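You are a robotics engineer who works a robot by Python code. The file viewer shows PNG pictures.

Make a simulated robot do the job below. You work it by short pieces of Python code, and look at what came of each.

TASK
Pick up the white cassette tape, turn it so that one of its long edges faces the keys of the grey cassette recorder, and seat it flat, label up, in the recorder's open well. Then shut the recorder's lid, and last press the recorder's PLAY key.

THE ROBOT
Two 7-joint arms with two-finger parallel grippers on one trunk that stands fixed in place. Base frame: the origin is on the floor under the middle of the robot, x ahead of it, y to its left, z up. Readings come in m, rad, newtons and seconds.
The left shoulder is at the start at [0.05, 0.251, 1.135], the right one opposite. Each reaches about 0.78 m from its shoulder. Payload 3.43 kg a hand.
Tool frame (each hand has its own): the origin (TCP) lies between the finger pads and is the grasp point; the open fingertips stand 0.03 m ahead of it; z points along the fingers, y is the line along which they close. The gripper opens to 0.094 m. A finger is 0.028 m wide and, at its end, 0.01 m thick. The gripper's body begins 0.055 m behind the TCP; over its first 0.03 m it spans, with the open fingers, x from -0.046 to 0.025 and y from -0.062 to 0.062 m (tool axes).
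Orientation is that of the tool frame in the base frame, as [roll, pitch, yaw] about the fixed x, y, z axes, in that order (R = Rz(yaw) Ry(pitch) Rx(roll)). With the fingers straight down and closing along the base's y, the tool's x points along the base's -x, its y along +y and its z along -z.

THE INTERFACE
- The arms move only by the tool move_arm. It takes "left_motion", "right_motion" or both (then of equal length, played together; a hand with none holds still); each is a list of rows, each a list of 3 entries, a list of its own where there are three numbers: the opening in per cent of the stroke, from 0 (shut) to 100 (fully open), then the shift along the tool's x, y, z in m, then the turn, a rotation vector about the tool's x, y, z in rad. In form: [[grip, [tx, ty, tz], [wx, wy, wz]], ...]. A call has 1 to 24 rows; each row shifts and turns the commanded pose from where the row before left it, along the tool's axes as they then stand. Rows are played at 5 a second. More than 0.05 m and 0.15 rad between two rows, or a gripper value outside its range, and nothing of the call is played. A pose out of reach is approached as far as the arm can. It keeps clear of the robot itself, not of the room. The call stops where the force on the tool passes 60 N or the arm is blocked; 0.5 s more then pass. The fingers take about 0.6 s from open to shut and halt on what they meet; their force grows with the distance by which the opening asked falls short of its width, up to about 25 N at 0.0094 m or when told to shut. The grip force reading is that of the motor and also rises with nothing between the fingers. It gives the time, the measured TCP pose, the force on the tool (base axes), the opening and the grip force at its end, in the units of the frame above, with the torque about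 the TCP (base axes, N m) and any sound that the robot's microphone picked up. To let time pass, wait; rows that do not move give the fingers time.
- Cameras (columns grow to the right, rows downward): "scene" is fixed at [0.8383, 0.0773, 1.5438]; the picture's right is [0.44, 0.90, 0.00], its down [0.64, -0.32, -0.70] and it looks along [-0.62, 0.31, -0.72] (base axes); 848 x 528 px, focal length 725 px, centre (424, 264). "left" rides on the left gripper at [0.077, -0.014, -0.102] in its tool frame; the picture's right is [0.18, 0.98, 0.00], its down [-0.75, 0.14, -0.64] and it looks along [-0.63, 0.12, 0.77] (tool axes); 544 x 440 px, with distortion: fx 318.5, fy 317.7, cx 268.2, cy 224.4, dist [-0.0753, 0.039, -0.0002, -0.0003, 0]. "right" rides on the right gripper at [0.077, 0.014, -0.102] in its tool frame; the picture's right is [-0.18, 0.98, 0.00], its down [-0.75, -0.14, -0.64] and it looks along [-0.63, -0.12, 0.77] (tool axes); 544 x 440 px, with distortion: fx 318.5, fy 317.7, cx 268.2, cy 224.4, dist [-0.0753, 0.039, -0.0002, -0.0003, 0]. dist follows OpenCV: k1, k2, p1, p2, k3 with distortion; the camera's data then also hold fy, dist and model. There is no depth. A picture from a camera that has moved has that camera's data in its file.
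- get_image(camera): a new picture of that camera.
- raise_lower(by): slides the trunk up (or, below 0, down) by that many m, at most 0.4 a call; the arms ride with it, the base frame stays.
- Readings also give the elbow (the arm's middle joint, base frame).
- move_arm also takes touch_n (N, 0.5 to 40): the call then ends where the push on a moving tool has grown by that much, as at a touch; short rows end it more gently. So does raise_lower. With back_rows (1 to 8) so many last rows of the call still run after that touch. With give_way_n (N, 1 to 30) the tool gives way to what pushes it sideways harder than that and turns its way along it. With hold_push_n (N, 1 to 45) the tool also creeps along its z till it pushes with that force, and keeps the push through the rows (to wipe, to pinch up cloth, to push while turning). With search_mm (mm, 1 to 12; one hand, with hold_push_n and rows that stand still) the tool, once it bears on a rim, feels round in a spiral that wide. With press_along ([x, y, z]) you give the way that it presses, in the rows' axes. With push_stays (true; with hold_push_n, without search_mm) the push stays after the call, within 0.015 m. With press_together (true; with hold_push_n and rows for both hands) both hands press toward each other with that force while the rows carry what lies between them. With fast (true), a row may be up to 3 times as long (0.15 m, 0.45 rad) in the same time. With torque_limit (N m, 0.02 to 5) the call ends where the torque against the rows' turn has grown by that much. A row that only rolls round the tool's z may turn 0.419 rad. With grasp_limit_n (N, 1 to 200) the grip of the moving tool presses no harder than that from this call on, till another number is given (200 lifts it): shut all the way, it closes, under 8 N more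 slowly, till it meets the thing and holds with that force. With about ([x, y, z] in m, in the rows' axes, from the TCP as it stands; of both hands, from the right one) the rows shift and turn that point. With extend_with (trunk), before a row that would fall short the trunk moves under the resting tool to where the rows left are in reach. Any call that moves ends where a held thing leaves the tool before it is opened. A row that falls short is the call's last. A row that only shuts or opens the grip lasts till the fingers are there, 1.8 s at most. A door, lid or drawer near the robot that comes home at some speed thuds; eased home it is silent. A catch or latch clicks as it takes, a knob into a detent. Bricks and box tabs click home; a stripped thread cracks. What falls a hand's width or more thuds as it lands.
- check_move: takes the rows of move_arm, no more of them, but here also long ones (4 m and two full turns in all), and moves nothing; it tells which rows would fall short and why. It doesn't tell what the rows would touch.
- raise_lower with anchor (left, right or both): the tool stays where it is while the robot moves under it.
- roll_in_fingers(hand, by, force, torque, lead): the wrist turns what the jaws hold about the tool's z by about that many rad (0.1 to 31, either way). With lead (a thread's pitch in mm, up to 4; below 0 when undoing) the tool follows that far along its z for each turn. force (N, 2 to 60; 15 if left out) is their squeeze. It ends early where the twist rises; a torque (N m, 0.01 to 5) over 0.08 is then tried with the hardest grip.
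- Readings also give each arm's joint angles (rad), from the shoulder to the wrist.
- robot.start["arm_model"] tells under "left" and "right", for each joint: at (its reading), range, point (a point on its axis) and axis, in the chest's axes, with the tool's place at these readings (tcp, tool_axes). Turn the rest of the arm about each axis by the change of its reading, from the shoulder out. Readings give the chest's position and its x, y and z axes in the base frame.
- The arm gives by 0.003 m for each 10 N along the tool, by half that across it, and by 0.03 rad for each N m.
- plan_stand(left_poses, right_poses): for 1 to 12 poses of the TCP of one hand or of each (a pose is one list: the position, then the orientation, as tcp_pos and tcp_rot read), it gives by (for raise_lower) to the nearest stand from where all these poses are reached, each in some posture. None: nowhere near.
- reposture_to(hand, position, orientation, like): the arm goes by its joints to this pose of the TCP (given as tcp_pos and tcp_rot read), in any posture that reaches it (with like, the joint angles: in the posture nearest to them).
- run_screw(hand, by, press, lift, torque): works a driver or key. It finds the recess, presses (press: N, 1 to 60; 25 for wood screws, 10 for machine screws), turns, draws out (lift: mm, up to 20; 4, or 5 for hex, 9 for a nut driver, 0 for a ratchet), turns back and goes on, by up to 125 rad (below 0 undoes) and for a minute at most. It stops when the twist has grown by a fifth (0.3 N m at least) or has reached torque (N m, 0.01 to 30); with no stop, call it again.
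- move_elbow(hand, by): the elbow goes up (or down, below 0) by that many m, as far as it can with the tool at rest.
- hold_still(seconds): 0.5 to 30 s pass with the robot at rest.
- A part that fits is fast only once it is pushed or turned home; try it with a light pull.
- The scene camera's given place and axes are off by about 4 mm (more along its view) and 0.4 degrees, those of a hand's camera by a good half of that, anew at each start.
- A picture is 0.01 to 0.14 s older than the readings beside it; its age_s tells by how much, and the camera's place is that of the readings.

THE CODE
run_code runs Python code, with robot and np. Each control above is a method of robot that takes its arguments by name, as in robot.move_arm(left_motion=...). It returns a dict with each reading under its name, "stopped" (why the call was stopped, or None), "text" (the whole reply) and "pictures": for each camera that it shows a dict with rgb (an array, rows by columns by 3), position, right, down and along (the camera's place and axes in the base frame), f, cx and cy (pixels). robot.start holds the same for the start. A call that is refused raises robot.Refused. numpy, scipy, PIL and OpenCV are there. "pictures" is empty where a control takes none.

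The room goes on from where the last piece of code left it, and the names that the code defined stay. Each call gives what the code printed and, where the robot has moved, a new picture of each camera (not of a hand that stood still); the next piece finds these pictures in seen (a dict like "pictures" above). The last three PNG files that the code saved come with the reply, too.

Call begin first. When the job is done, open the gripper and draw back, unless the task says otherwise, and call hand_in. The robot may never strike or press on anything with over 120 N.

Request:
begin()

```text
The code runs in /workdir/runs/start0.
clock: 0.0
left_tcp_pos: [0.2539, 0.3142, 1.1505]
left_tcp_rot: [-3.14, 0.0, 3.14]
left_ft_force: [0.1, 0.7, -1.0]
left_torque: [0.01, -0.02, 0.02]
left_gripper_width: 0.0941
left_grasp_force: 0.1
left_joint angles: [0.152, 2.084, 0.475, 2.22, -0.778, 1.696, -2.351]
left_elbow: [0.0458, 0.5101, 1.288]
right_tcp_pos: [0.3368, 0.0521, 1.1409]
right_tcp_rot: [3.14, 0.001, 3.141]
right_ft_force: [-0.6, -0.1, 0.1]
right_torque: [-0.02, 0.04, 0.0]
right_gripper_width: 0.0939
right_grasp_force: 0.0
right_joint angles: [2.002, -0.009, -1.377, 1.471, -1.15, 1.782, -1.573]
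right_elbow: [0.3169, -0.2296, 1.262]
trunk travel left (down, up): [-0.35, 0.082]
chest position: [-0.0003, -0.0008, 1.1344]
chest axes: [[1.0, -0.0002, 0.0], [0.0002, 1.0, 0.0], [0.0, 0.0, 1.0]]
at 0 s; pictures: scene, right, left
```

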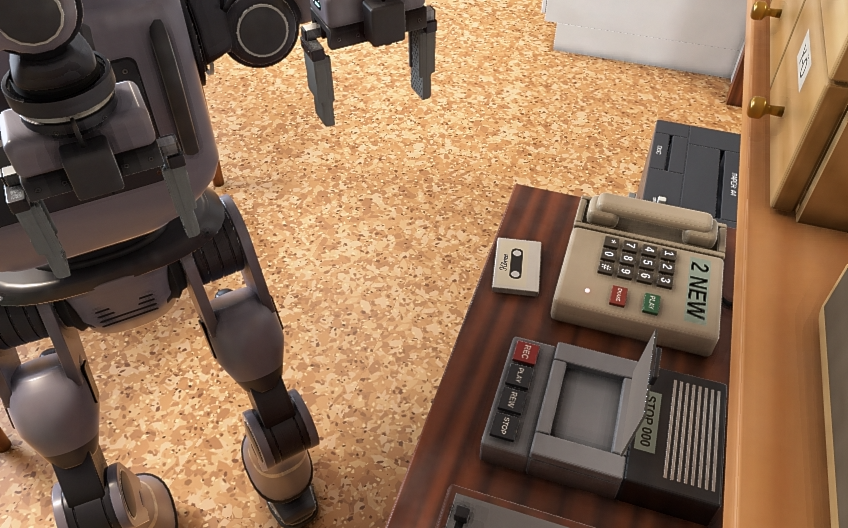

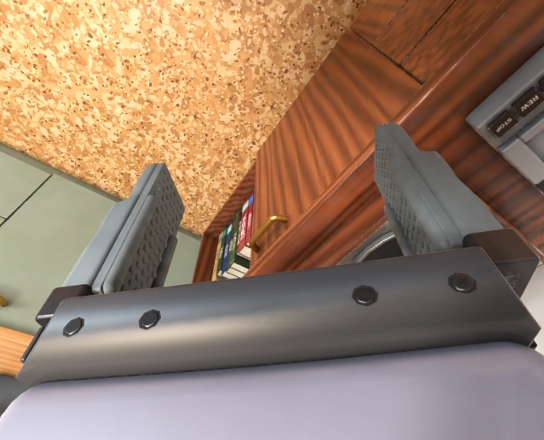

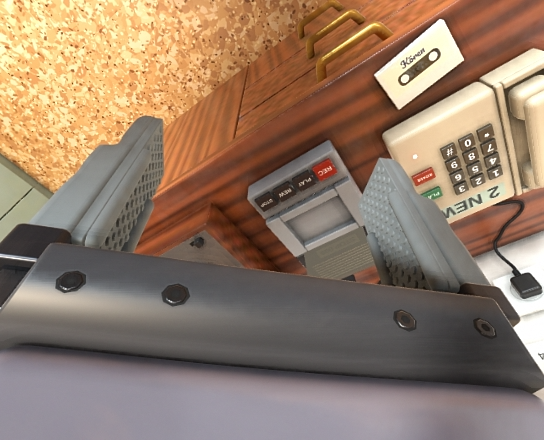

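```python
import numpy as np, cv2, os
from PIL import Image
from scipy.spatial.transform import Rotation as Rot
S=robot.start
print(S.keys())
for k,v in S['pictures'].items():
    print(k,{a:(b if a!='rgb' else b.shape) for a,b in v.items()})
print(S['arm_model'])
def crop(p,box,sc,name):
    im=Image.fromarray(p['rgb']).crop(box); im=im.resize((int(im.width*sc),int(im.height*sc)),Image.LANCZOS); im.save(name)
crop(S['pictures']['scene'],(440,170,780,528),3,'a.png')
crop(S['pictures']['left'],(220,0,544,300),3,'b.png')
```

```text
dict_keys(['stopped', 'text', 'clock', 'left_tcp_pos', 'left_tcp_rot', 'left_ft_force', 'left_torque', 'left_gripper_width', 'left_grasp_force', 'left_joint angles', 'left_elbow', 'right_tcp_pos', 'right_tcp_rot', 'right_ft_force', 'right_torque', 'right_gripper_width', 'right_grasp_force', 'right_joint angles', 'right_elbow', 'trunk travel left (down, up)', 'chest position', 'chest axes', 'pictures', 'arm_model'])
scene {'position': array([0.8383, 0.0773, 1.5438]), 'right': array([0.4445, 0.8958, 0.    ]), 'down': array([ 0.6431, -0.3191, -0.6961]), 'along': array([-0.6235,  0.3094, -0.7179]), 'f': 725.3, 'cx': 424.0, 'cy': 264.0, 'age_s': 0.024, 'rgb': (528, 848, 3)}
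right {'position': array([0.2595, 0.0646, 1.2422]), 'right': array([1.842e-01, 9.829e-01, 1.000e-04]), 'down': array([ 0.7532, -0.1413,  0.6425]), 'along': array([ 0.6314, -0.1182, -0.7663]), 'f': 318.5, 'cx': 268.2, 'cy': 224.4, 'fy': 317.7, 'dist': array([-0.0753,  0.039 , -0.0002, -0.0003,  0.    ]), 'model': 'radial', 'age_s': 0.02, 'rgb': (440, 544, 3)}
left {'position': array([0.1768, 0.2992, 1.2507]), 'right': array([-0.1824,  0.9833, -0.0024]), 'down': array([0.754 , 0.1415, 0.6415]), 'along': array([ 0.6311,  0.1152, -0.7671]), 'f': 318.5, 'cx': 268.2, 'cy': 224.4, 'fy': 317.7, 'dist': array([-0.0753,  0.039 , -0.0002, -0.0003,  0.    ]), 'model': 'radial', 'age_s': 0.05, 'rgb': (440, 544, 3)}
{'left': {'at': [0.15202, 2.0848, 0.47403, 2.22058, -0.77824, 1.69629, -2.35096], 'range': [[-1.15192, 2.96706], [-0.40143, 2.56563], [-2.56563, 2.56563], [0.03491, 2.51327], [-2.86234, 2.86234], [-2.00713, 2.00713], [-3.00197, 3.00197]], 'point': [[0.05, 0.1867, 0.0], [0.05, 0.2511, 0.0], [0.0434, 0.3289, 0.0434], [0.0442, 0.5058, 0.1552], [0.1172, 0.4519, 0.1809], [0.2538, 0.3138, 0.2056], [0.2538, 0.3137, 0.1506]], 'axis': [[0.0, -1.0, 0.0], [0.9885, 0.0, 0.1514], [0.0745, -0.8708, -0.4859], [0.5685, 0.4374, -0.6968], [-0.6974, 0.7055, -0.126], [0.7112, 0.7029, -0.0004], [-0.0004, 0.001, 1.0]], 'slides': [False, False, False, False, False, False, False], 'tcp': [0.2539, 0.3136, 0.0156], 'tool_axes': [[-1.0, 0.0006, -0.0004], [0.0006, 1.0, -0.001], [0.0004, -0.001, -1.0]]}, 'right': {'at': [2.00137, -0.00942, -1.37689, 1.47219, -1.1507, 1.78285, -1.57202], 'range': [[-1.15192, 2.96706], [-0.40143, 2.56563], [-2.56563, 2.56563], [0.03491, 2.51327], [-2.86234, 2.86234], [-2.00713, 2.00713], [-3.00197, 3.00197]], 'point': [[0.05, -0.1867, 0.0], [0.05, -0.2511, 0.0], [0.1311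, -0.2503, 0.0373], [0.3186, -0.2287, 0.1276], [0.337, -0.1404, 0.1551], [0.3372, 0.051, 0.1965], [0.3372, 0.0511, 0.1415]], 'axis': [[0.0, -1.0, 0.0], [0.4174, 0.0, -0.9087], [0.9087, 0.0094, 0.4174], [-0.408, -0.1926, 0.8924], [0.0011, 0.9774, 0.2115], [-1.0, 0.0011, 0.0001], [-0.0001, 0.0011, -1.0]], 'slides': [False, False, False, False, False, False, False], 'tcp': [0.3372, 0.0512, 0.0065], 'tool_axes': [[-1.0, -0.0002, 0.0001], [-0.0002, 1.0, 0.0011], [-0.0001, 0.0011, -1.0]]}}
at 0 s; pictures: a.png, b.png
```

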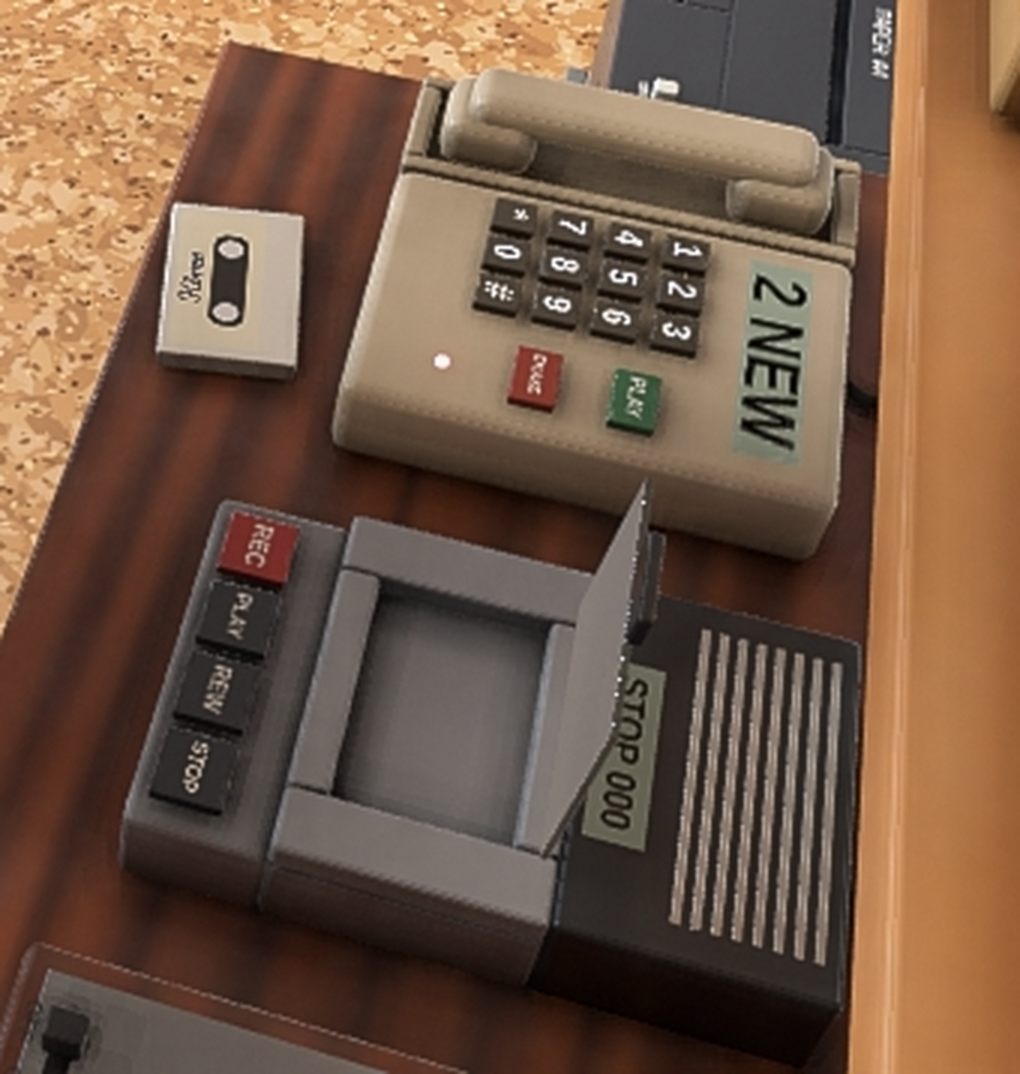

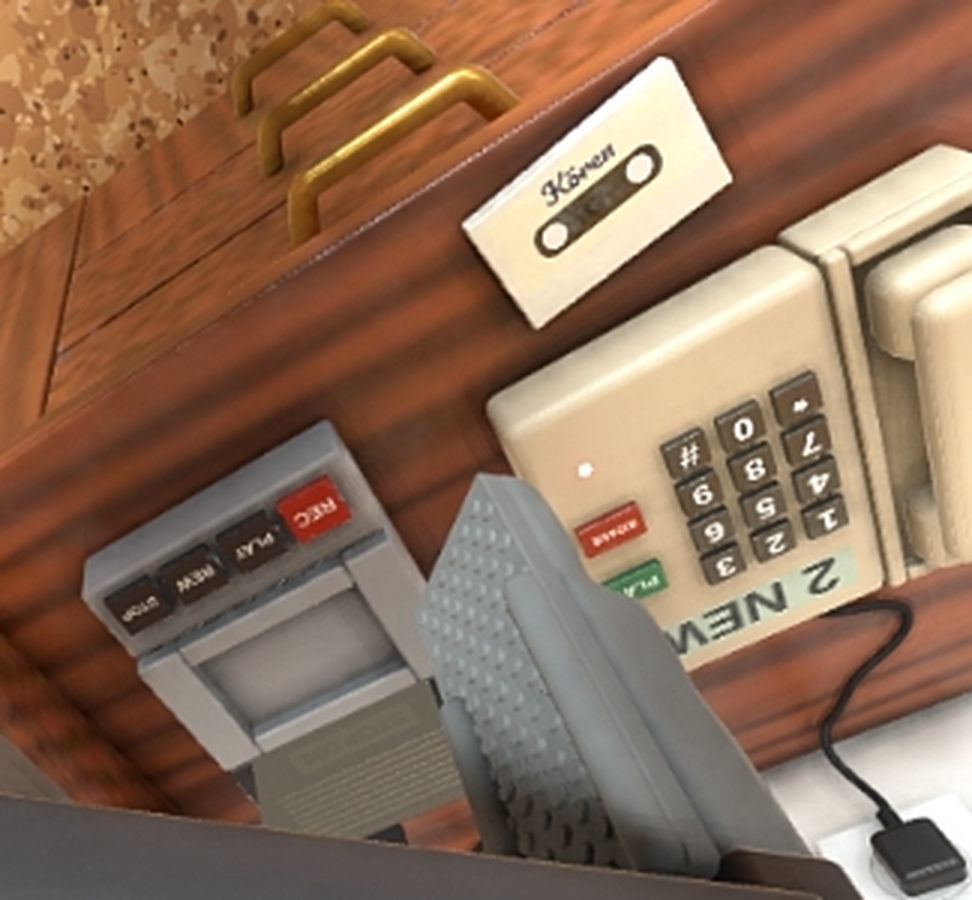

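```python
def ray(p,u,v):
    if 'dist' in p:
        K=np.array([[p['f'],0,p['cx']],[0,p['fy'],p['cy']],[0,0,1]])
        x,y=cv2.undistortPoints(np.array([[[u,v]]],float),K,np.array(p['dist']))[0,0]
    else: x,y=(u-p['cx'])/p['f'],(v-p['cy'])/p['f']
    d=p['right']*x+p['down']*y+p['along']; return np.array(p['position']),d/np.linalg.norm(d)
def tri(*obs):
    A=np.zeros((3,3));b=np.zeros(3);rs=[ray(*o) for o in obs]
    for o,d in rs:
        M=np.eye(3)-np.outer(d,d);A+=M;b+=M@o
    X=np.linalg.solve(A,b); return X,[round(float(np.linalg.norm(np.cross(X-o,d))),4) for o,d in rs]
def onz(p,u,v,z):
    o,d=ray(p,u,v); return o+d*(z-o[2])/d[2]
def proj(p,X):
    X=np.atleast_2d(X)-p['position']; c=np.stack([X@p['right'],X@p['down'],X@p['along']],1)
    x,y=c[:,0]/c[:,2],c[:,1]/c[:,2]
    if 'dist' in p:
        k1,k2,p1,p2,k3=p['dist']; r2=x*x+y*y; f=1+k1*r2+k2*r2**2
        x,y=x*f+2*p1*x*y+p2*(r2+2*x*x),y*f+p1*(r2+2*y*y)+2*p2*x*y
        return np.stack([x*p['f']+p['cx'],y*p['fy']+p['cy']],1)
    return np.stack([x*p['f']+p['cx'],y*p['f']+p['cy']],1)
np.set_printoptions(precision=4,suppress=True)
sc0=S['pictures']['scene']; l0=S['pictures']['left']
def T(a,b): return tri((sc0,440+a[0]/3-.5,170+a[1]/3-.5),(l0,220+b[0]/3-.5,b[1]/3-.5))
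for n,a,b in [('A',(173,204),(663,57)),('B',(304,214),(733,180)),('C',(297,366),(537,328)),('D',(157,353),(463,225)),
  ('REC',(260,546),(315,511)),('PLAY',(240,614),(255,544)),('REW',(218,688),(195,574)),('STOP',(195,766),(140,604)),
  ('wellFL',(380,574),(345,565)),('wellFR',(334,792),(183,663)),('wellBR',(513,843),(250,735)),('deckFL',(356,518),(385,530)),('deckFR',(271,853),(139,660)),('led',(442,361),(586,469))]:
    print(n,T(a,b))
```

```text
A (array([0.1858, 0.5205, 0.7926]), [0.0027, 0.0027])
B (array([0.2223, 0.5744, 0.7942]), [0.0023, 0.0023])
C (array([0.3033, 0.5185, 0.7903]), [0.0025, 0.0025])
D (array([0.2657, 0.4652, 0.7885]), [0.0027, 0.0027])
REC (array([0.405 , 0.4306, 0.8247]), [0.0026, 0.0026])
PLAY (array([0.4302, 0.4055, 0.8244]), [0.0026, 0.0026])
REW (array([0.4555, 0.3794, 0.8231]), [0.0031, 0.0031])
STOP (array([0.4811, 0.3539, 0.8222]), [0.003, 0.003])
wellFL (array([0.4377, 0.4626, 0.8216]), [0.0078, 0.0078])
wellFR (array([0.516 , 0.3887, 0.8268]), [0.0068, 0.0068])
wellBR (array([0.5635, 0.4385, 0.8267]), [0.0043, 0.0043])
deckFL (array([0.4103, 0.4723, 0.8237]), [0.0046, 0.0046])
deckFR (array([0.5235, 0.3612, 0.8185]), [0.0033, 0.0033])
led (array([0.355 , 0.5567, 0.826 ]), [0.0025, 0.0025])
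at 0 s; pictures: none, as the robot has not moved
```

```python
last=dict(S)
def upd(r):
    for k,v in r.items():
        if k!='pictures': last[k]=v
    return r
def pose(h='left'):
    return np.array(last[h+'_tcp_pos'],float),Rot.from_euler('xyz',last[h+'_tcp_rot']).as_matrix()
def Rdown(yaw_deg,tx=0,ty=0):
    # yaw 0: tool x=-X,y=+Y ; then turn about tool x, tool y
    return Rot.from_euler('z',yaw_deg,degrees=True).as_matrix()@np.diag([-1.,1,-1])@Rot.from_euler('x',tx,degrees=True).as_matrix()@Rot.from_euler('y',ty,degrees=True).as_matrix()
GR={'left':100,'right':100}
def mkrows(p0,R0,p1,R1,g,ds=0.03,dr=0.12,nmin=1):
    rv=Rot.from_matrix(R0.T@R1).as_rotvec()
    n=max(nmin,int(np.ceil(np.linalg.norm(p1-p0)/ds-1e-9)),int(np.ceil(np.linalg.norm(rv)/dr-1e-9)))
    rows=[];R=R0
    for i in range(n):
        rows.append([float(g),(R.T@(p1-p0)/n).tolist(),(rv/n).tolist()]); R=R@Rot.from_rotvec(rv/n).as_matrix()
    return rows
def rep(r,h='left'):
    print('pos',np.array(r[h+'_tcp_pos']),'rot',r[h+'_tcp_rot'],'F',r[h+'_ft_force'],'T',r[h+'_torque'],'w',r[h+'_gripper_width'],'gf',r[h+'_grasp_force'],'stop',r['stopped'])
    print('   q',r[h+'_joint angles'],'elbow',r[h+'_elbow'],'chest',r['chest position'])
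    for ln in r['text'].split('\n'):
        if any(w in ln.lower() for w in ['sound','click','thud','short','hear']): print('   >>',ln)
def goto(p,R=None,g=None,h='left',ds=0.03,dr=0.12,nmin=1,quiet=False,**kw):
    p0,R0=pose(h)
    if R is None:R=R0
    if g is None:g=GR[h]
    GR[h]=g
    rows=mkrows(p0,R0,np.array(p,float),R,g,ds,dr,nmin)
    for i in range(0,len(rows),24):
        r=upd(robot.move_arm(**{h+'_motion':rows[i:i+24]},**kw))
        if r['stopped']:break
    if not quiet: rep(r,h)
    return r
def chk(p,R,h='left'):
    p0,R0=pose(h); rows=mkrows(p0,R0,np.array(p,float),R,GR[h],0.1,0.3)
    print(robot.check_move(**{h+'_motion':rows})['text'])
def pic(c='left'):
    r=robot.get_image(camera=c); return r['pictures'][c]
for u,v in [(517,185),(387,527)]: print(onz(sc0,u,v,0.78))
chk([0.27,0.33,1.12],Rdown(45,0,-35))
print(Rdown(45,0,-35))
```

```text
[0.0811 0.6233 0.78  ]
[0.5132 0.1938 0.78  ]
left hand would fall short: row 4 (row 4: joint 4 at its end (1 is at the shoulder); short by 0.009 m and 0.209 rad; the last pose is in reach with the trunk moved by -0.05 m; with extend_with the robot looks for a place from which the rows are in reach)
[[-0.5792 -0.7071  0.4056]
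 [-0.5792  0.7071  0.4056]
 [-0.5736  0.     -0.8192]]
at 0 s; pictures: scene
```

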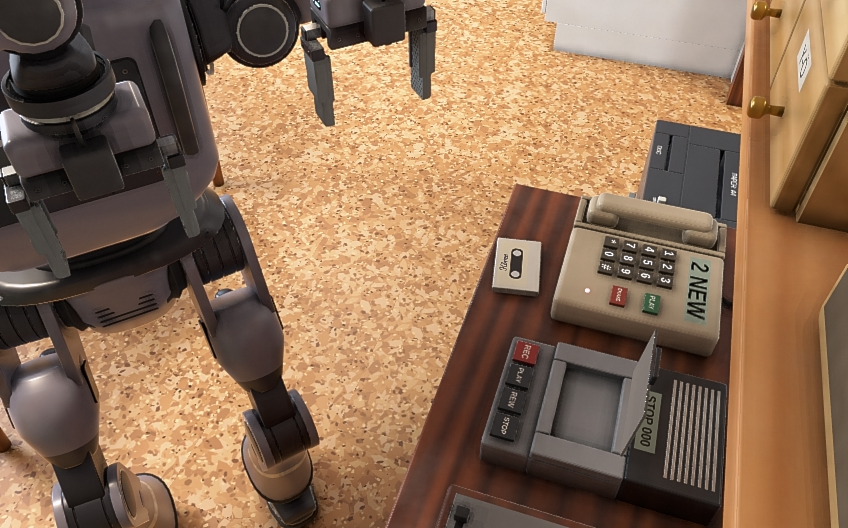

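```python
chk([0.36,0.38,1.10],Rdown(45,0,-35))
r=goto([0.36,0.38,1.10],Rdown(45,0,-35))
l1=r['pictures']['left']
```

```text
every row is in reach
pos [0.3599 0.3787 1.0979] rot [-3.137, 0.611, -2.355] F [-0.3, -0.5, 0.0] T [-0.03, 0.02, -0.03] w 0.0941 gf 0.1 stop None
   q [0.007, 2.239, 0.258, 2.334, -1.541, 1.319, -1.428] elbow [0.0678, 0.4822, 1.3235] chest [-0.0004, -0.0008, 1.1344]
Traceback (most recent call last):
  File "code4", line 4, in <module>
    l1=r['pictures']['left']
       ~~~~~~~~~~~~~^^^^^^^^
KeyError: 'left'
at 2 s; pictures: scene, left
```

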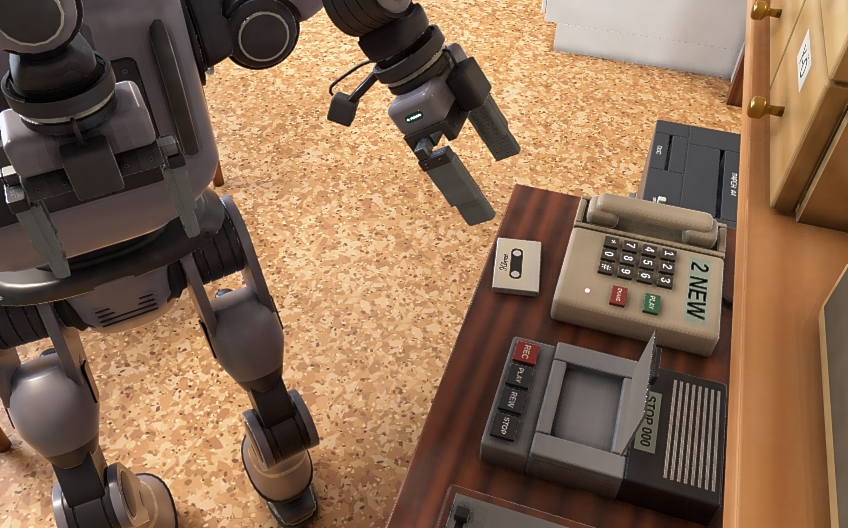

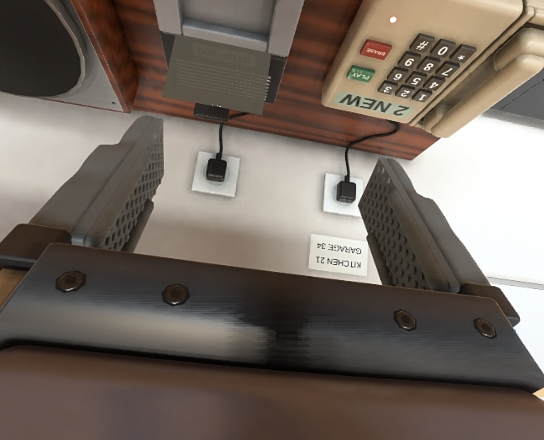

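```python
l1=seen['left']
Image.fromarray(l1['rgb']).rotate(180).resize((1360,1100),Image.LANCZOS).save('a.png')
D=np.array([1,1,0])/2**.5; U=np.array([-1,1,0])/2**.5
for uv in [(3,272),(20,270),(3,305),(541,388),(541,398)]:
    o,d=ray(l1,*uv); print(uv,o,d,[ (dd,(o+d*(dd-o@D)/(d@D)).round(3)) for dd in (0.72,0.8)])
for uv in [(745,10),(740,200),(726,520)]:
    print(uv,[(z,round(onz(sc0,*uv,z)@D,3),round(onz(sc0,*uv,z)@U,3)) for z in (1.0,1.1,1.2,1.3)])
for uv in [(135,110),(413,160)]: X=onz(l1,*uv,0.78); print(X,X@D)
```

```text
(3, 272) [0.2838 0.2827 1.1375] [ 0.9745  0.2236 -0.0188] [(0.72, array([0.651, 0.367, 1.13 ])), (0.8, array([0.743, 0.388, 1.129]))]
(20, 270) [0.2838 0.2827 1.1375] [ 0.9667  0.2543 -0.0292] [(0.72, array([0.641, 0.377, 1.127])), (0.8, array([0.731, 0.4  , 1.124]))]
(3, 305) [0.2838 0.2827 1.1375] [0.9683 0.2428 0.0581] [(0.72, array([0.645, 0.373, 1.159])), (0.8, array([0.735, 0.396, 1.165]))]
(541, 388) [0.2838 0.2827 1.1375] [-0.0564  0.993   0.1035] [(0.72, array([0.257, 0.762, 1.187])), (0.8, array([0.25 , 0.882, 1.2  ]))]
(541, 398) [0.2838 0.2827 1.1375] [-0.0541  0.9908  0.1241] [(0.72, array([0.258, 0.761, 1.197])), (0.8, array([0.251, 0.88 , 1.212]))]
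(745, 10) [(1.0, np.float64(0.782), np.float64(0.654)), (1.1, np.float64(0.757), np.float64(0.435)), (1.2, np.float64(0.732), np.float64(0.215)), (1.3, np.float64(0.708), np.float64(-0.004))]
(740, 200) [(1.0, np.float64(0.789), np.float64(0.173)), (1.1, np.float64(0.763), np.float64(0.042)), (1.2, np.float64(0.737), np.float64(-0.088)), (1.3, np.float64(0.711), np.float64(-0.219))]
(726, 520) [(1.0, np.float64(0.79), np.float64(-0.226)), (1.1, np.float64(0.764), np.float64(-0.284)), (1.2, np.float64(0.738), np.float64(-0.341)), (1.3, np.float64(0.712), np.float64(-0.398))]
[0.8502 0.5373 0.78  ] 0.9810911431067498
[0.4269 0.9601 0.78  ] 0.9807075213980138
at 2 s; pictures: a.png
```

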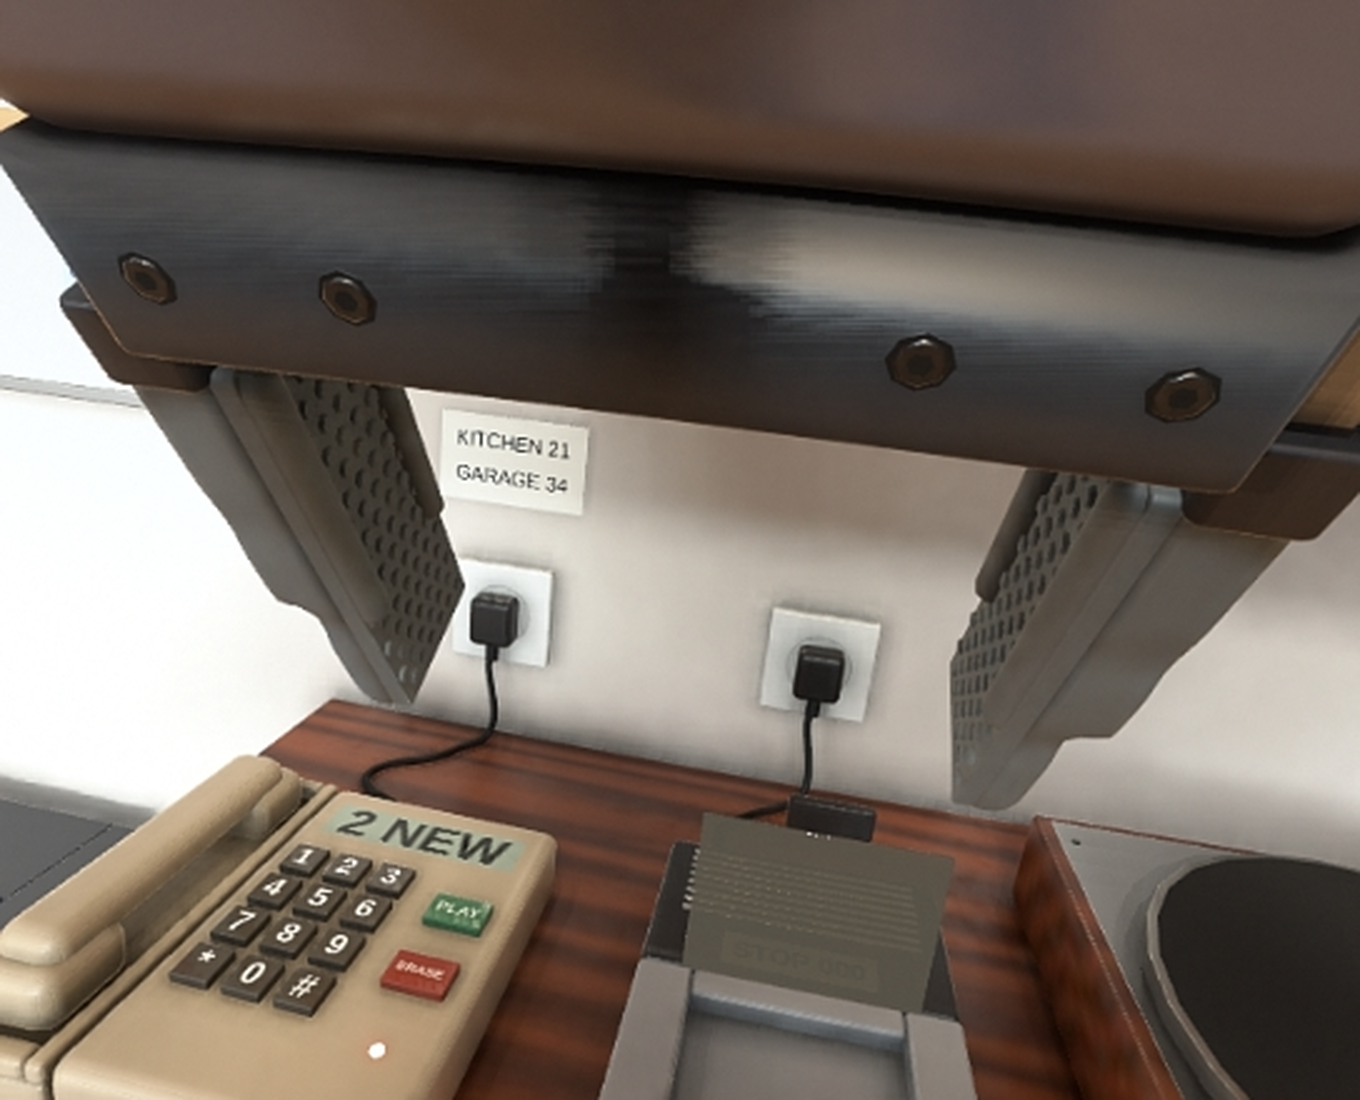

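```python
def W(d,u,z): return D*d+U*u+np.array([0,0,z])
def DU(X): X=np.array(X); return np.array([X@D,X@U,X[2]])
print(DU([0.5,0.44,0.82]))
p=W(0.585,-0.045,0.945);R=Rdown(45,0,8)
chk(p,R)
r=goto(p,R)
l2=pic()
def big(p,name='a.png',sc=2.5,box=None):
    crop(p,box or (0,0,544,300),sc,name)
big(l2)
```

```text
[ 0.6647 -0.0424  0.82  ]
every row is in reach
pos [0.4455 0.3823 0.9474] rot [3.137, -0.138, -2.35] F [-0.5, 0.3, 0.0] T [0.0, -0.02, 0.02] w 0.0941 gf 0.1 stop None
   q [-0.86, 2.26, 0.503, 1.578, -0.965, 1.197, -2.053] elbow [0.2116, 0.4762, 1.2491] chest [-0.0005, -0.0009, 1.1344]
at 4 s; pictures: scene, left, a.png
```

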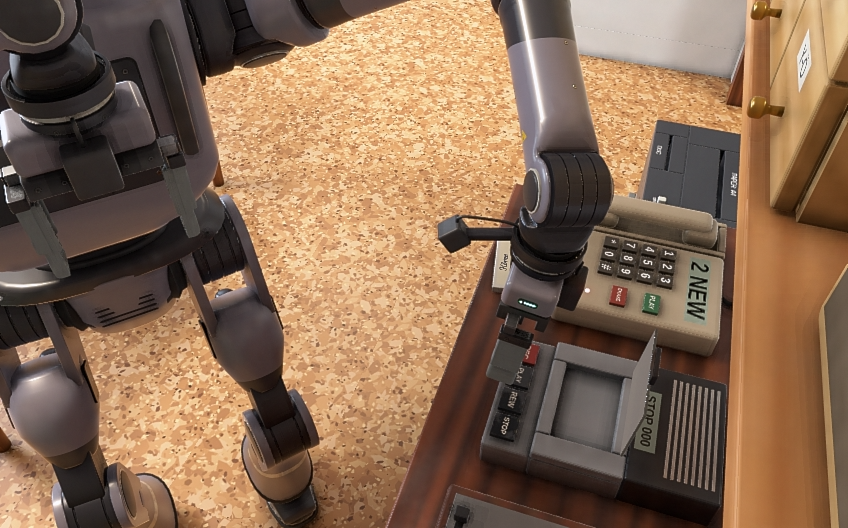

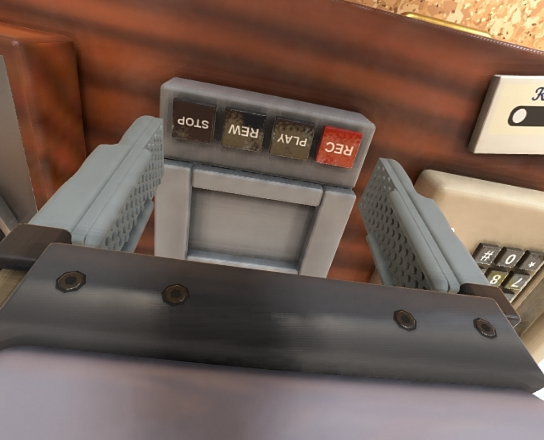

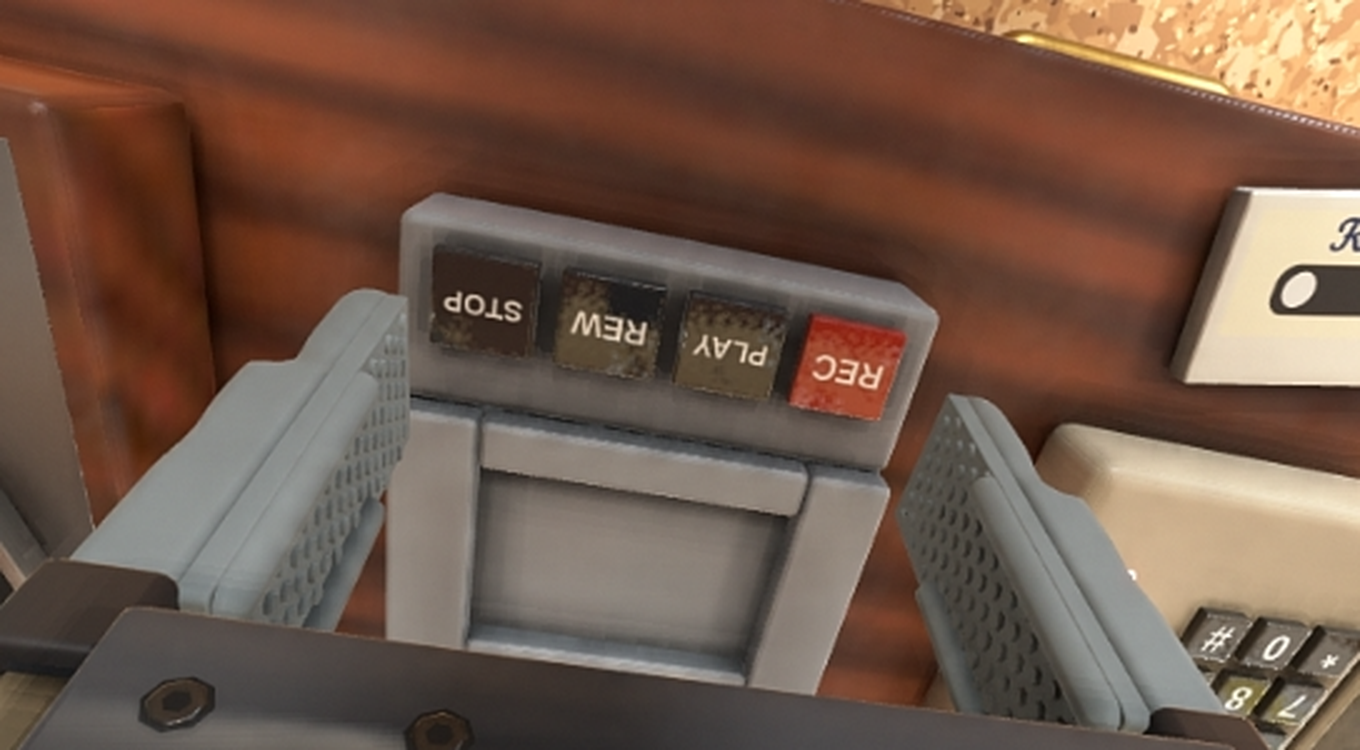

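```python
p=W(0.635,-0.045,0.93);R=Rdown(45,0,-3)
r=goto(p,R)
l3=pic(); big(l3)
for y in (-45,135):
    print(y); chk(W(0.62,-0.045,0.98),Rdown(y))
    for P in (W(0.665,-0.043,0.85),np.array([0.245,0.52,0.81])):
        print(robot.plan_stand(left_poses=[list(P)+list(Rot.from_matrix(Rdown(y)).as_euler('xyz'))])['text'])
```

```text
pos [0.4812 0.4186 0.93  ] rot [3.139, 0.051, -2.36] F [0.3, -0.7, 0.6] T [0.01, 0.0, -0.03] w 0.0941 gf 0.2 stop None
   q [-0.904, 2.297, 0.463, 1.511, -1.103, 1.059, -2.046] elbow [0.2217, 0.4695, 1.2481] chest [-0.0004, -0.0008, 1.1344]
-45
left hand would fall short: row 5, 6 (row 5: joint 1, 7 at its end (1 is at the shoulder); short by 0.007 m and 0.227 rad; another posture of the arm reaches the last pose; with extend_with the robot looks for a place from which the rows are in reach)
by: -0.1
by: 0.0
135
every row is in reach
by: -0.1
by: 0.0
at 5 s; pictures: scene, left, a.png
```

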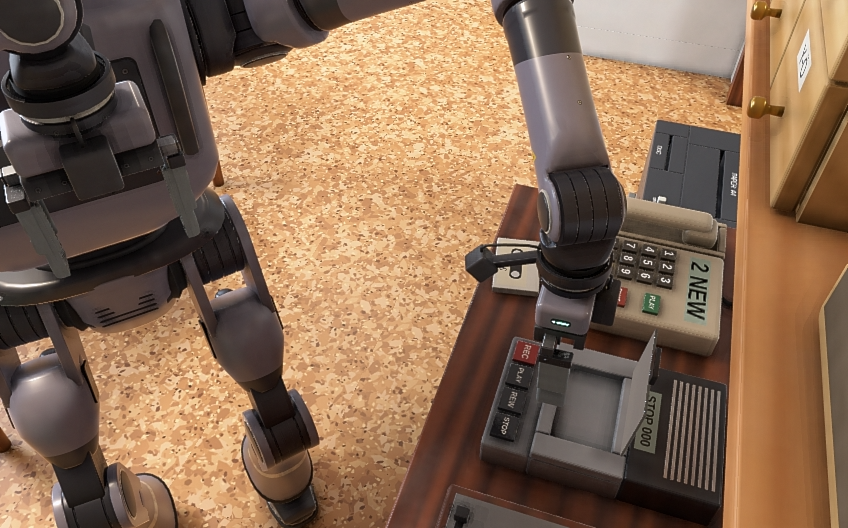

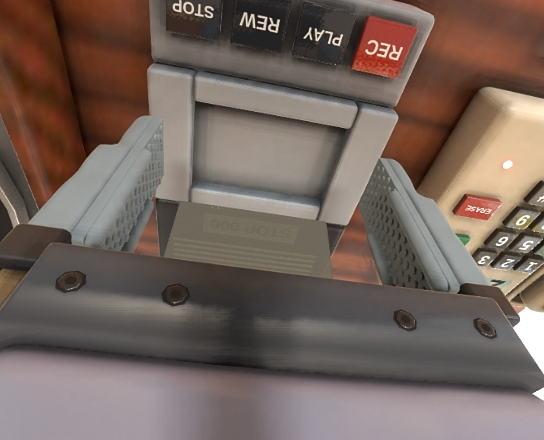

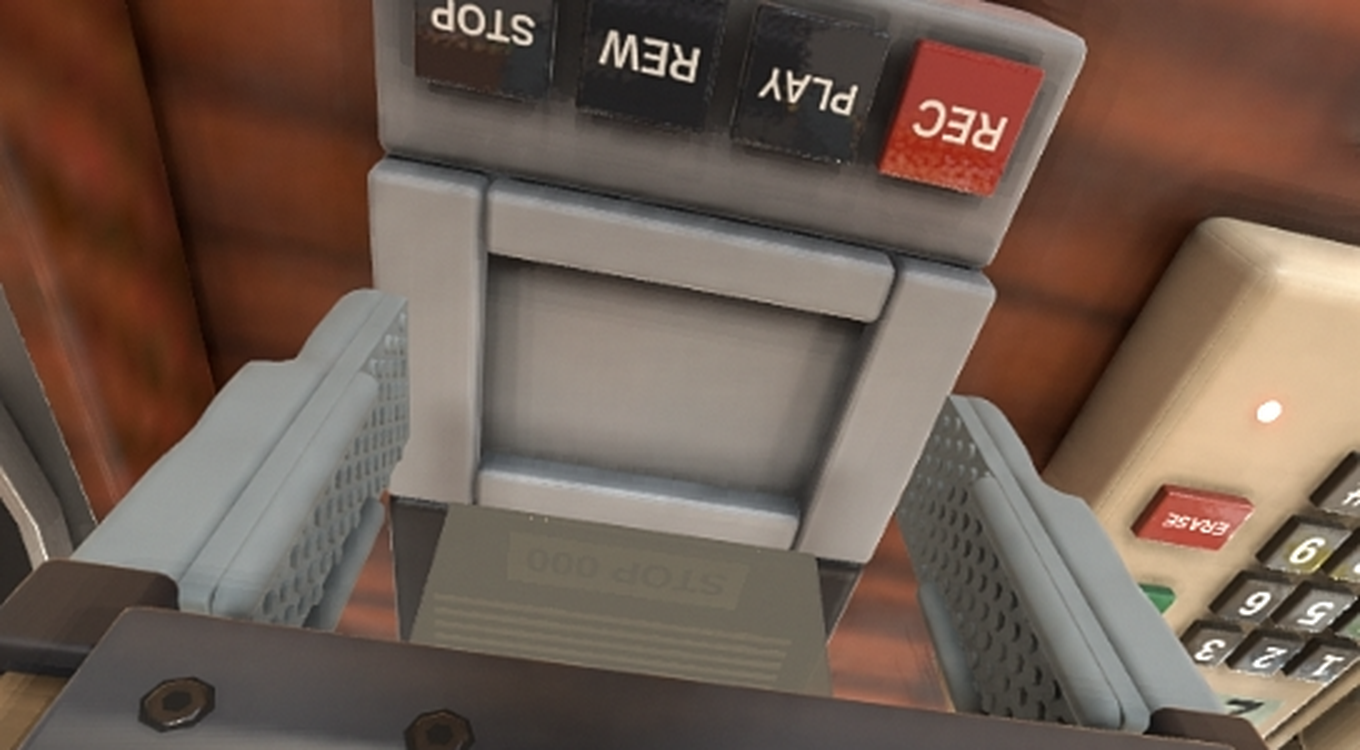

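```python
r=goto(W(0.62,-0.06,0.98),Rdown(135))
r=upd(robot.raise_lower(by=-0.1,anchor='left')); rep(r)
r=goto(W(0.64,-0.075,0.97),Rdown(135))
l4=pic(); big(l4)
```

```text
pos [0.4799 0.3943 0.9801] rot [3.141, -0.005, -0.783] F [-0.3, -0.3, 0.2] T [0.01, 0.0, 0.0] w 0.0941 gf 0.1 stop None
   q [-0.77, 2.396, 0.379, 1.506, -0.901, 1.124, -0.532] elbow [0.2194, 0.4472, 1.2815] chest [-0.0004, -0.0007, 1.1343]
pos [0.48   0.3949 0.9805] rot [3.139, -0.005, -0.787] F [-0.6, -0.6, 0.3] T [0.02, 0.01, 0.01] w 0.0941 gf 0.0 stop None
   q [-0.614, 2.424, 0.435, 1.401, -0.833, 1.379, -0.581] elbow [0.1966, 0.4415, 1.2131] chest [-0.0003, 0.0006, 1.0341]
pos [0.505  0.399  0.9676] rot [-3.14, 0.007, -0.786] F [-0.3, -0.4, 0.2] T [0.02, 0.0, 0.02] w 0.0941 gf 0.0 stop None
   q [-0.756, 2.431, 0.548, 1.276, -0.888, 1.414, -0.593] elbow [0.2227, 0.4363, 1.1902] chest [-0.0006, 0.0004, 1.0345]
at 11 s; pictures: scene, right, left, a.png
```

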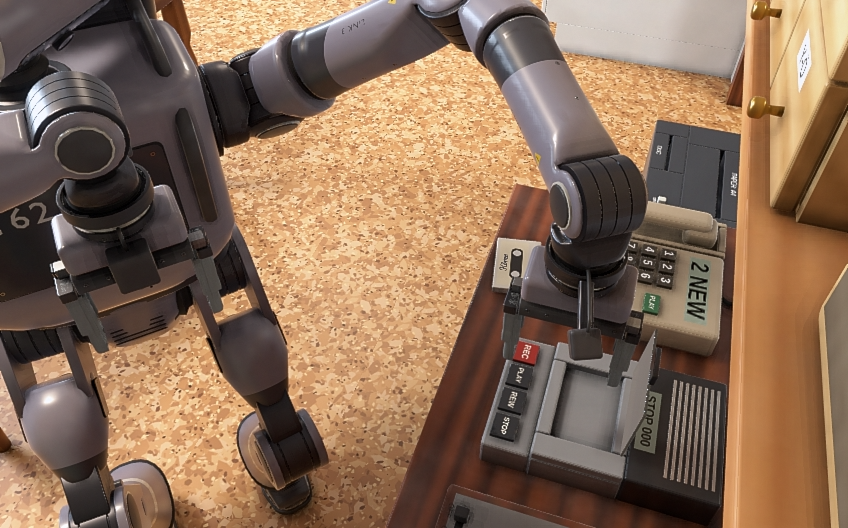

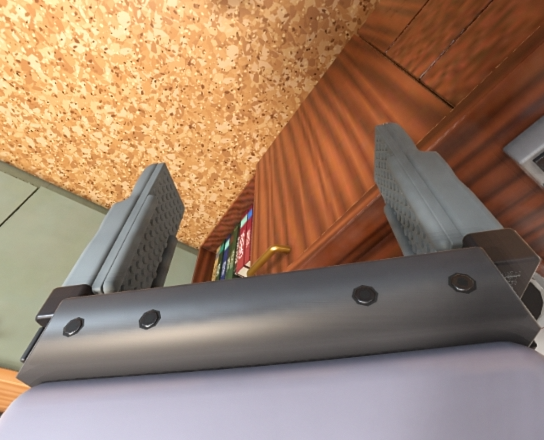

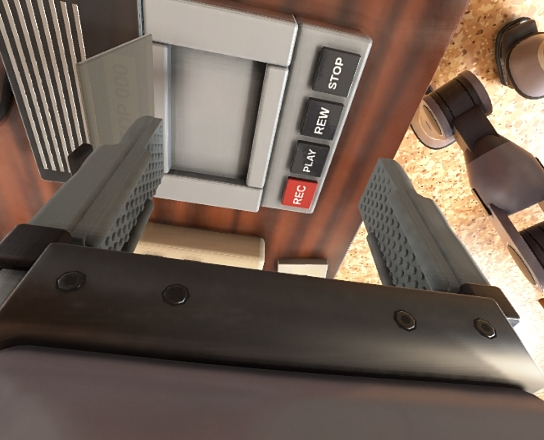

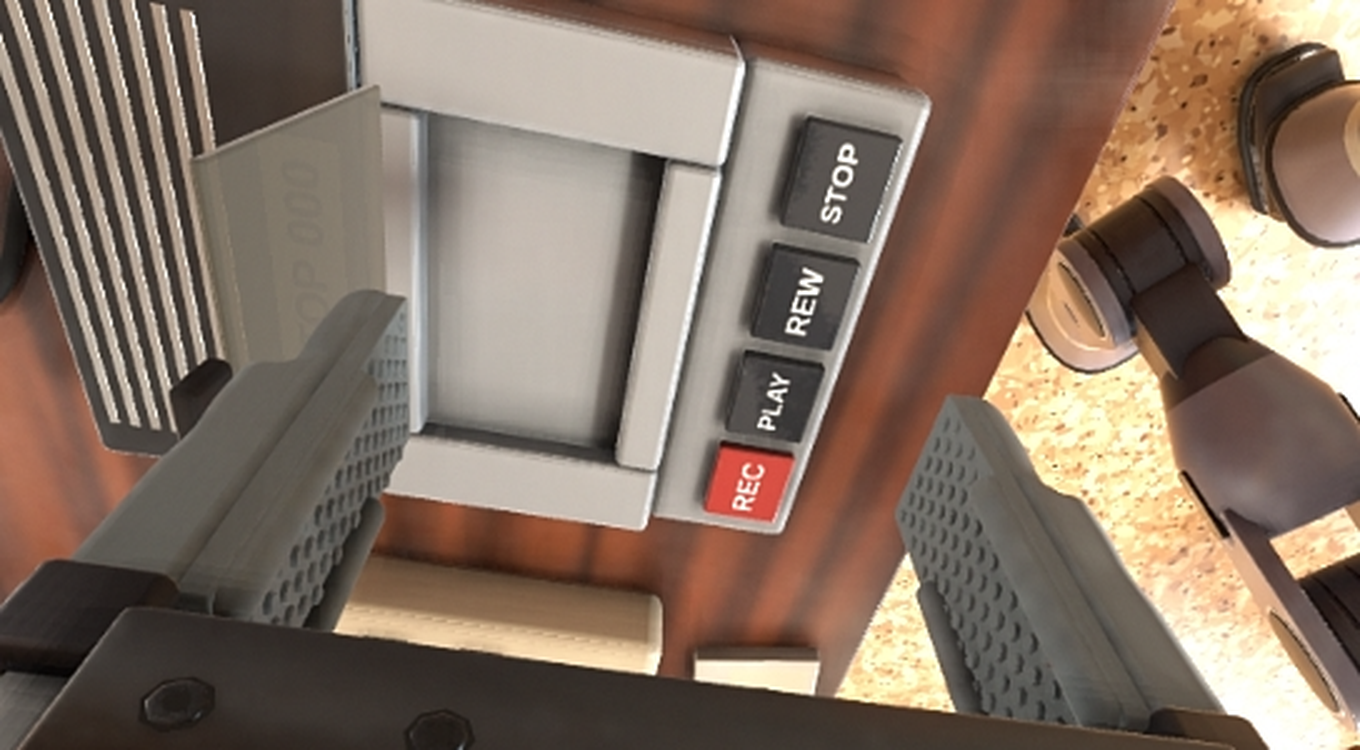

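```python
def o(p,x,y,s=2.5): return (p,x/s-.5,y/s-.5)
def osn(x,y): return (sc0,440+x/3-.5,170+y/3-.5)
def o1(x,y): return (l1,544-x/2.5-.5,440-y/2.5-.5)
pts={'REC':[o(l2,848,372),o(l3,960,125),o(l4,748,487)],
'PLAY':[o(l2,730,351),o(l3,808,93),o(l4,773,401)],
'REW':[o(l2,608,327),o(l3,648,56),o(l4,806,302)],
'STOP':[o(l2,483,307),o(l3,483,22),o(l4,841,183)],
'wFS':[o(l2,480,467),o(l3,488,254),o(l4,667,162)],
'wFR':[o(l2,797,517),o(l3,875,323),o(l4,615,462)],
'wBS':[o(l3,478,470),o(l4,419,113)],
'wBR':[o(l3,800,515),o(l4,412,432)],
'lidtopS':[o(l4,192,158),o1(953,855)],
'lidtopS2':[o(l4,192,158),o1(953,855),osn(612,742)],
'lidtopR':[o1(703,813),osn(648,480)],
'hingeS':[o(l4,378,88),o(l3,447,505)],
'tabS':[o1(876,808),osn(640,640)],
'tabR':[o1(790,795),osn(660,535)],
}
for k,v in pts.items():
    X,e=tri(*v); print(k,DU(X),e)
def rect(p,z,d0,d1,u0,u1,res=0.0002):
    dd,uu=np.meshgrid(np.arange(d1,d0,-res),np.arange(u1,u0,-res),indexing='ij')
    X=dd[...,None]*D+uu[...,None]*U+np.array([0,0,z])
    uv=proj(p,X.reshape(-1,3)).reshape(*dd.shape,2).astype(np.float32)
    im=cv2.remap(p['rgb'],uv[...,0],uv[...,1],cv2.INTER_CUBIC)
    for d in np.arange(np.ceil(d0*100)/100,d1,0.01):
        y=int(round((d1-d)/res)); cv2.line(im,(0,y),(8,y),(0,255,0),1); cv2.putText(im,'%.2f'%d,(10,y+4),0,0.35,(0,255,0),1)
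    for u in np.arange(np.ceil(u0*100)/100,u1,0.01):
        x=int(round((u1-u)/res)); cv2.line(im,(x,0),(x,8),(0,255,0),1); cv2.putText(im,'%.2f'%u,(x-16,20),0,0.35,(0,255,0),1)
    return im
```

```text
REC [0.5909 0.0182 0.8137] [0.0012, 0.0012, 0.0009]
PLAY [ 0.5912 -0.0205  0.8138] [0.0011, 0.001, 0.0007]
REW [ 0.5903 -0.0591  0.8151] [0.001, 0.0008, 0.0005]
STOP [ 0.5905 -0.097   0.8151] [0.0013, 0.001, 0.0006]
wFS [ 0.6431 -0.0937  0.8174] [0.0007, 0.0005, 0.0005]
wFR [0.6437 0.015  0.816 ] [0.0012, 0.0008, 0.0012]
wBS [ 0.7148 -0.0946  0.8179] [0.0005, 0.0005]
wBR [0.7199 0.0169 0.8109] [0.0004, 0.0004]
lidtopS [ 0.734  -0.101   0.9094] [0.0001, 0.0001]
lidtopS2 [ 0.7291 -0.0991  0.9162] [0.0044, 0.0027, 0.0048]
lidtopR [0.727  0.0202 0.9163] [0.0035, 0.0035]
hingeS [ 0.7224 -0.1019  0.8291] [0.0001, 0.0001]
tabS [ 0.7314 -0.0604  0.93  ] [0.0009, 0.0009]
tabR [ 0.7312 -0.0183  0.932 ] [0.0041, 0.0041]
at 11 s; pictures: none, as the robot has not moved
```

```python
for n,p in (('a',l2),('b',l3),('c',l4)):
    Image.fromarray(rect(p,0.818,0.56,0.75,-0.13,0.05)).save(n+'.png')
```

```text
at 11 s; pictures: a.png, b.png, c.png
```

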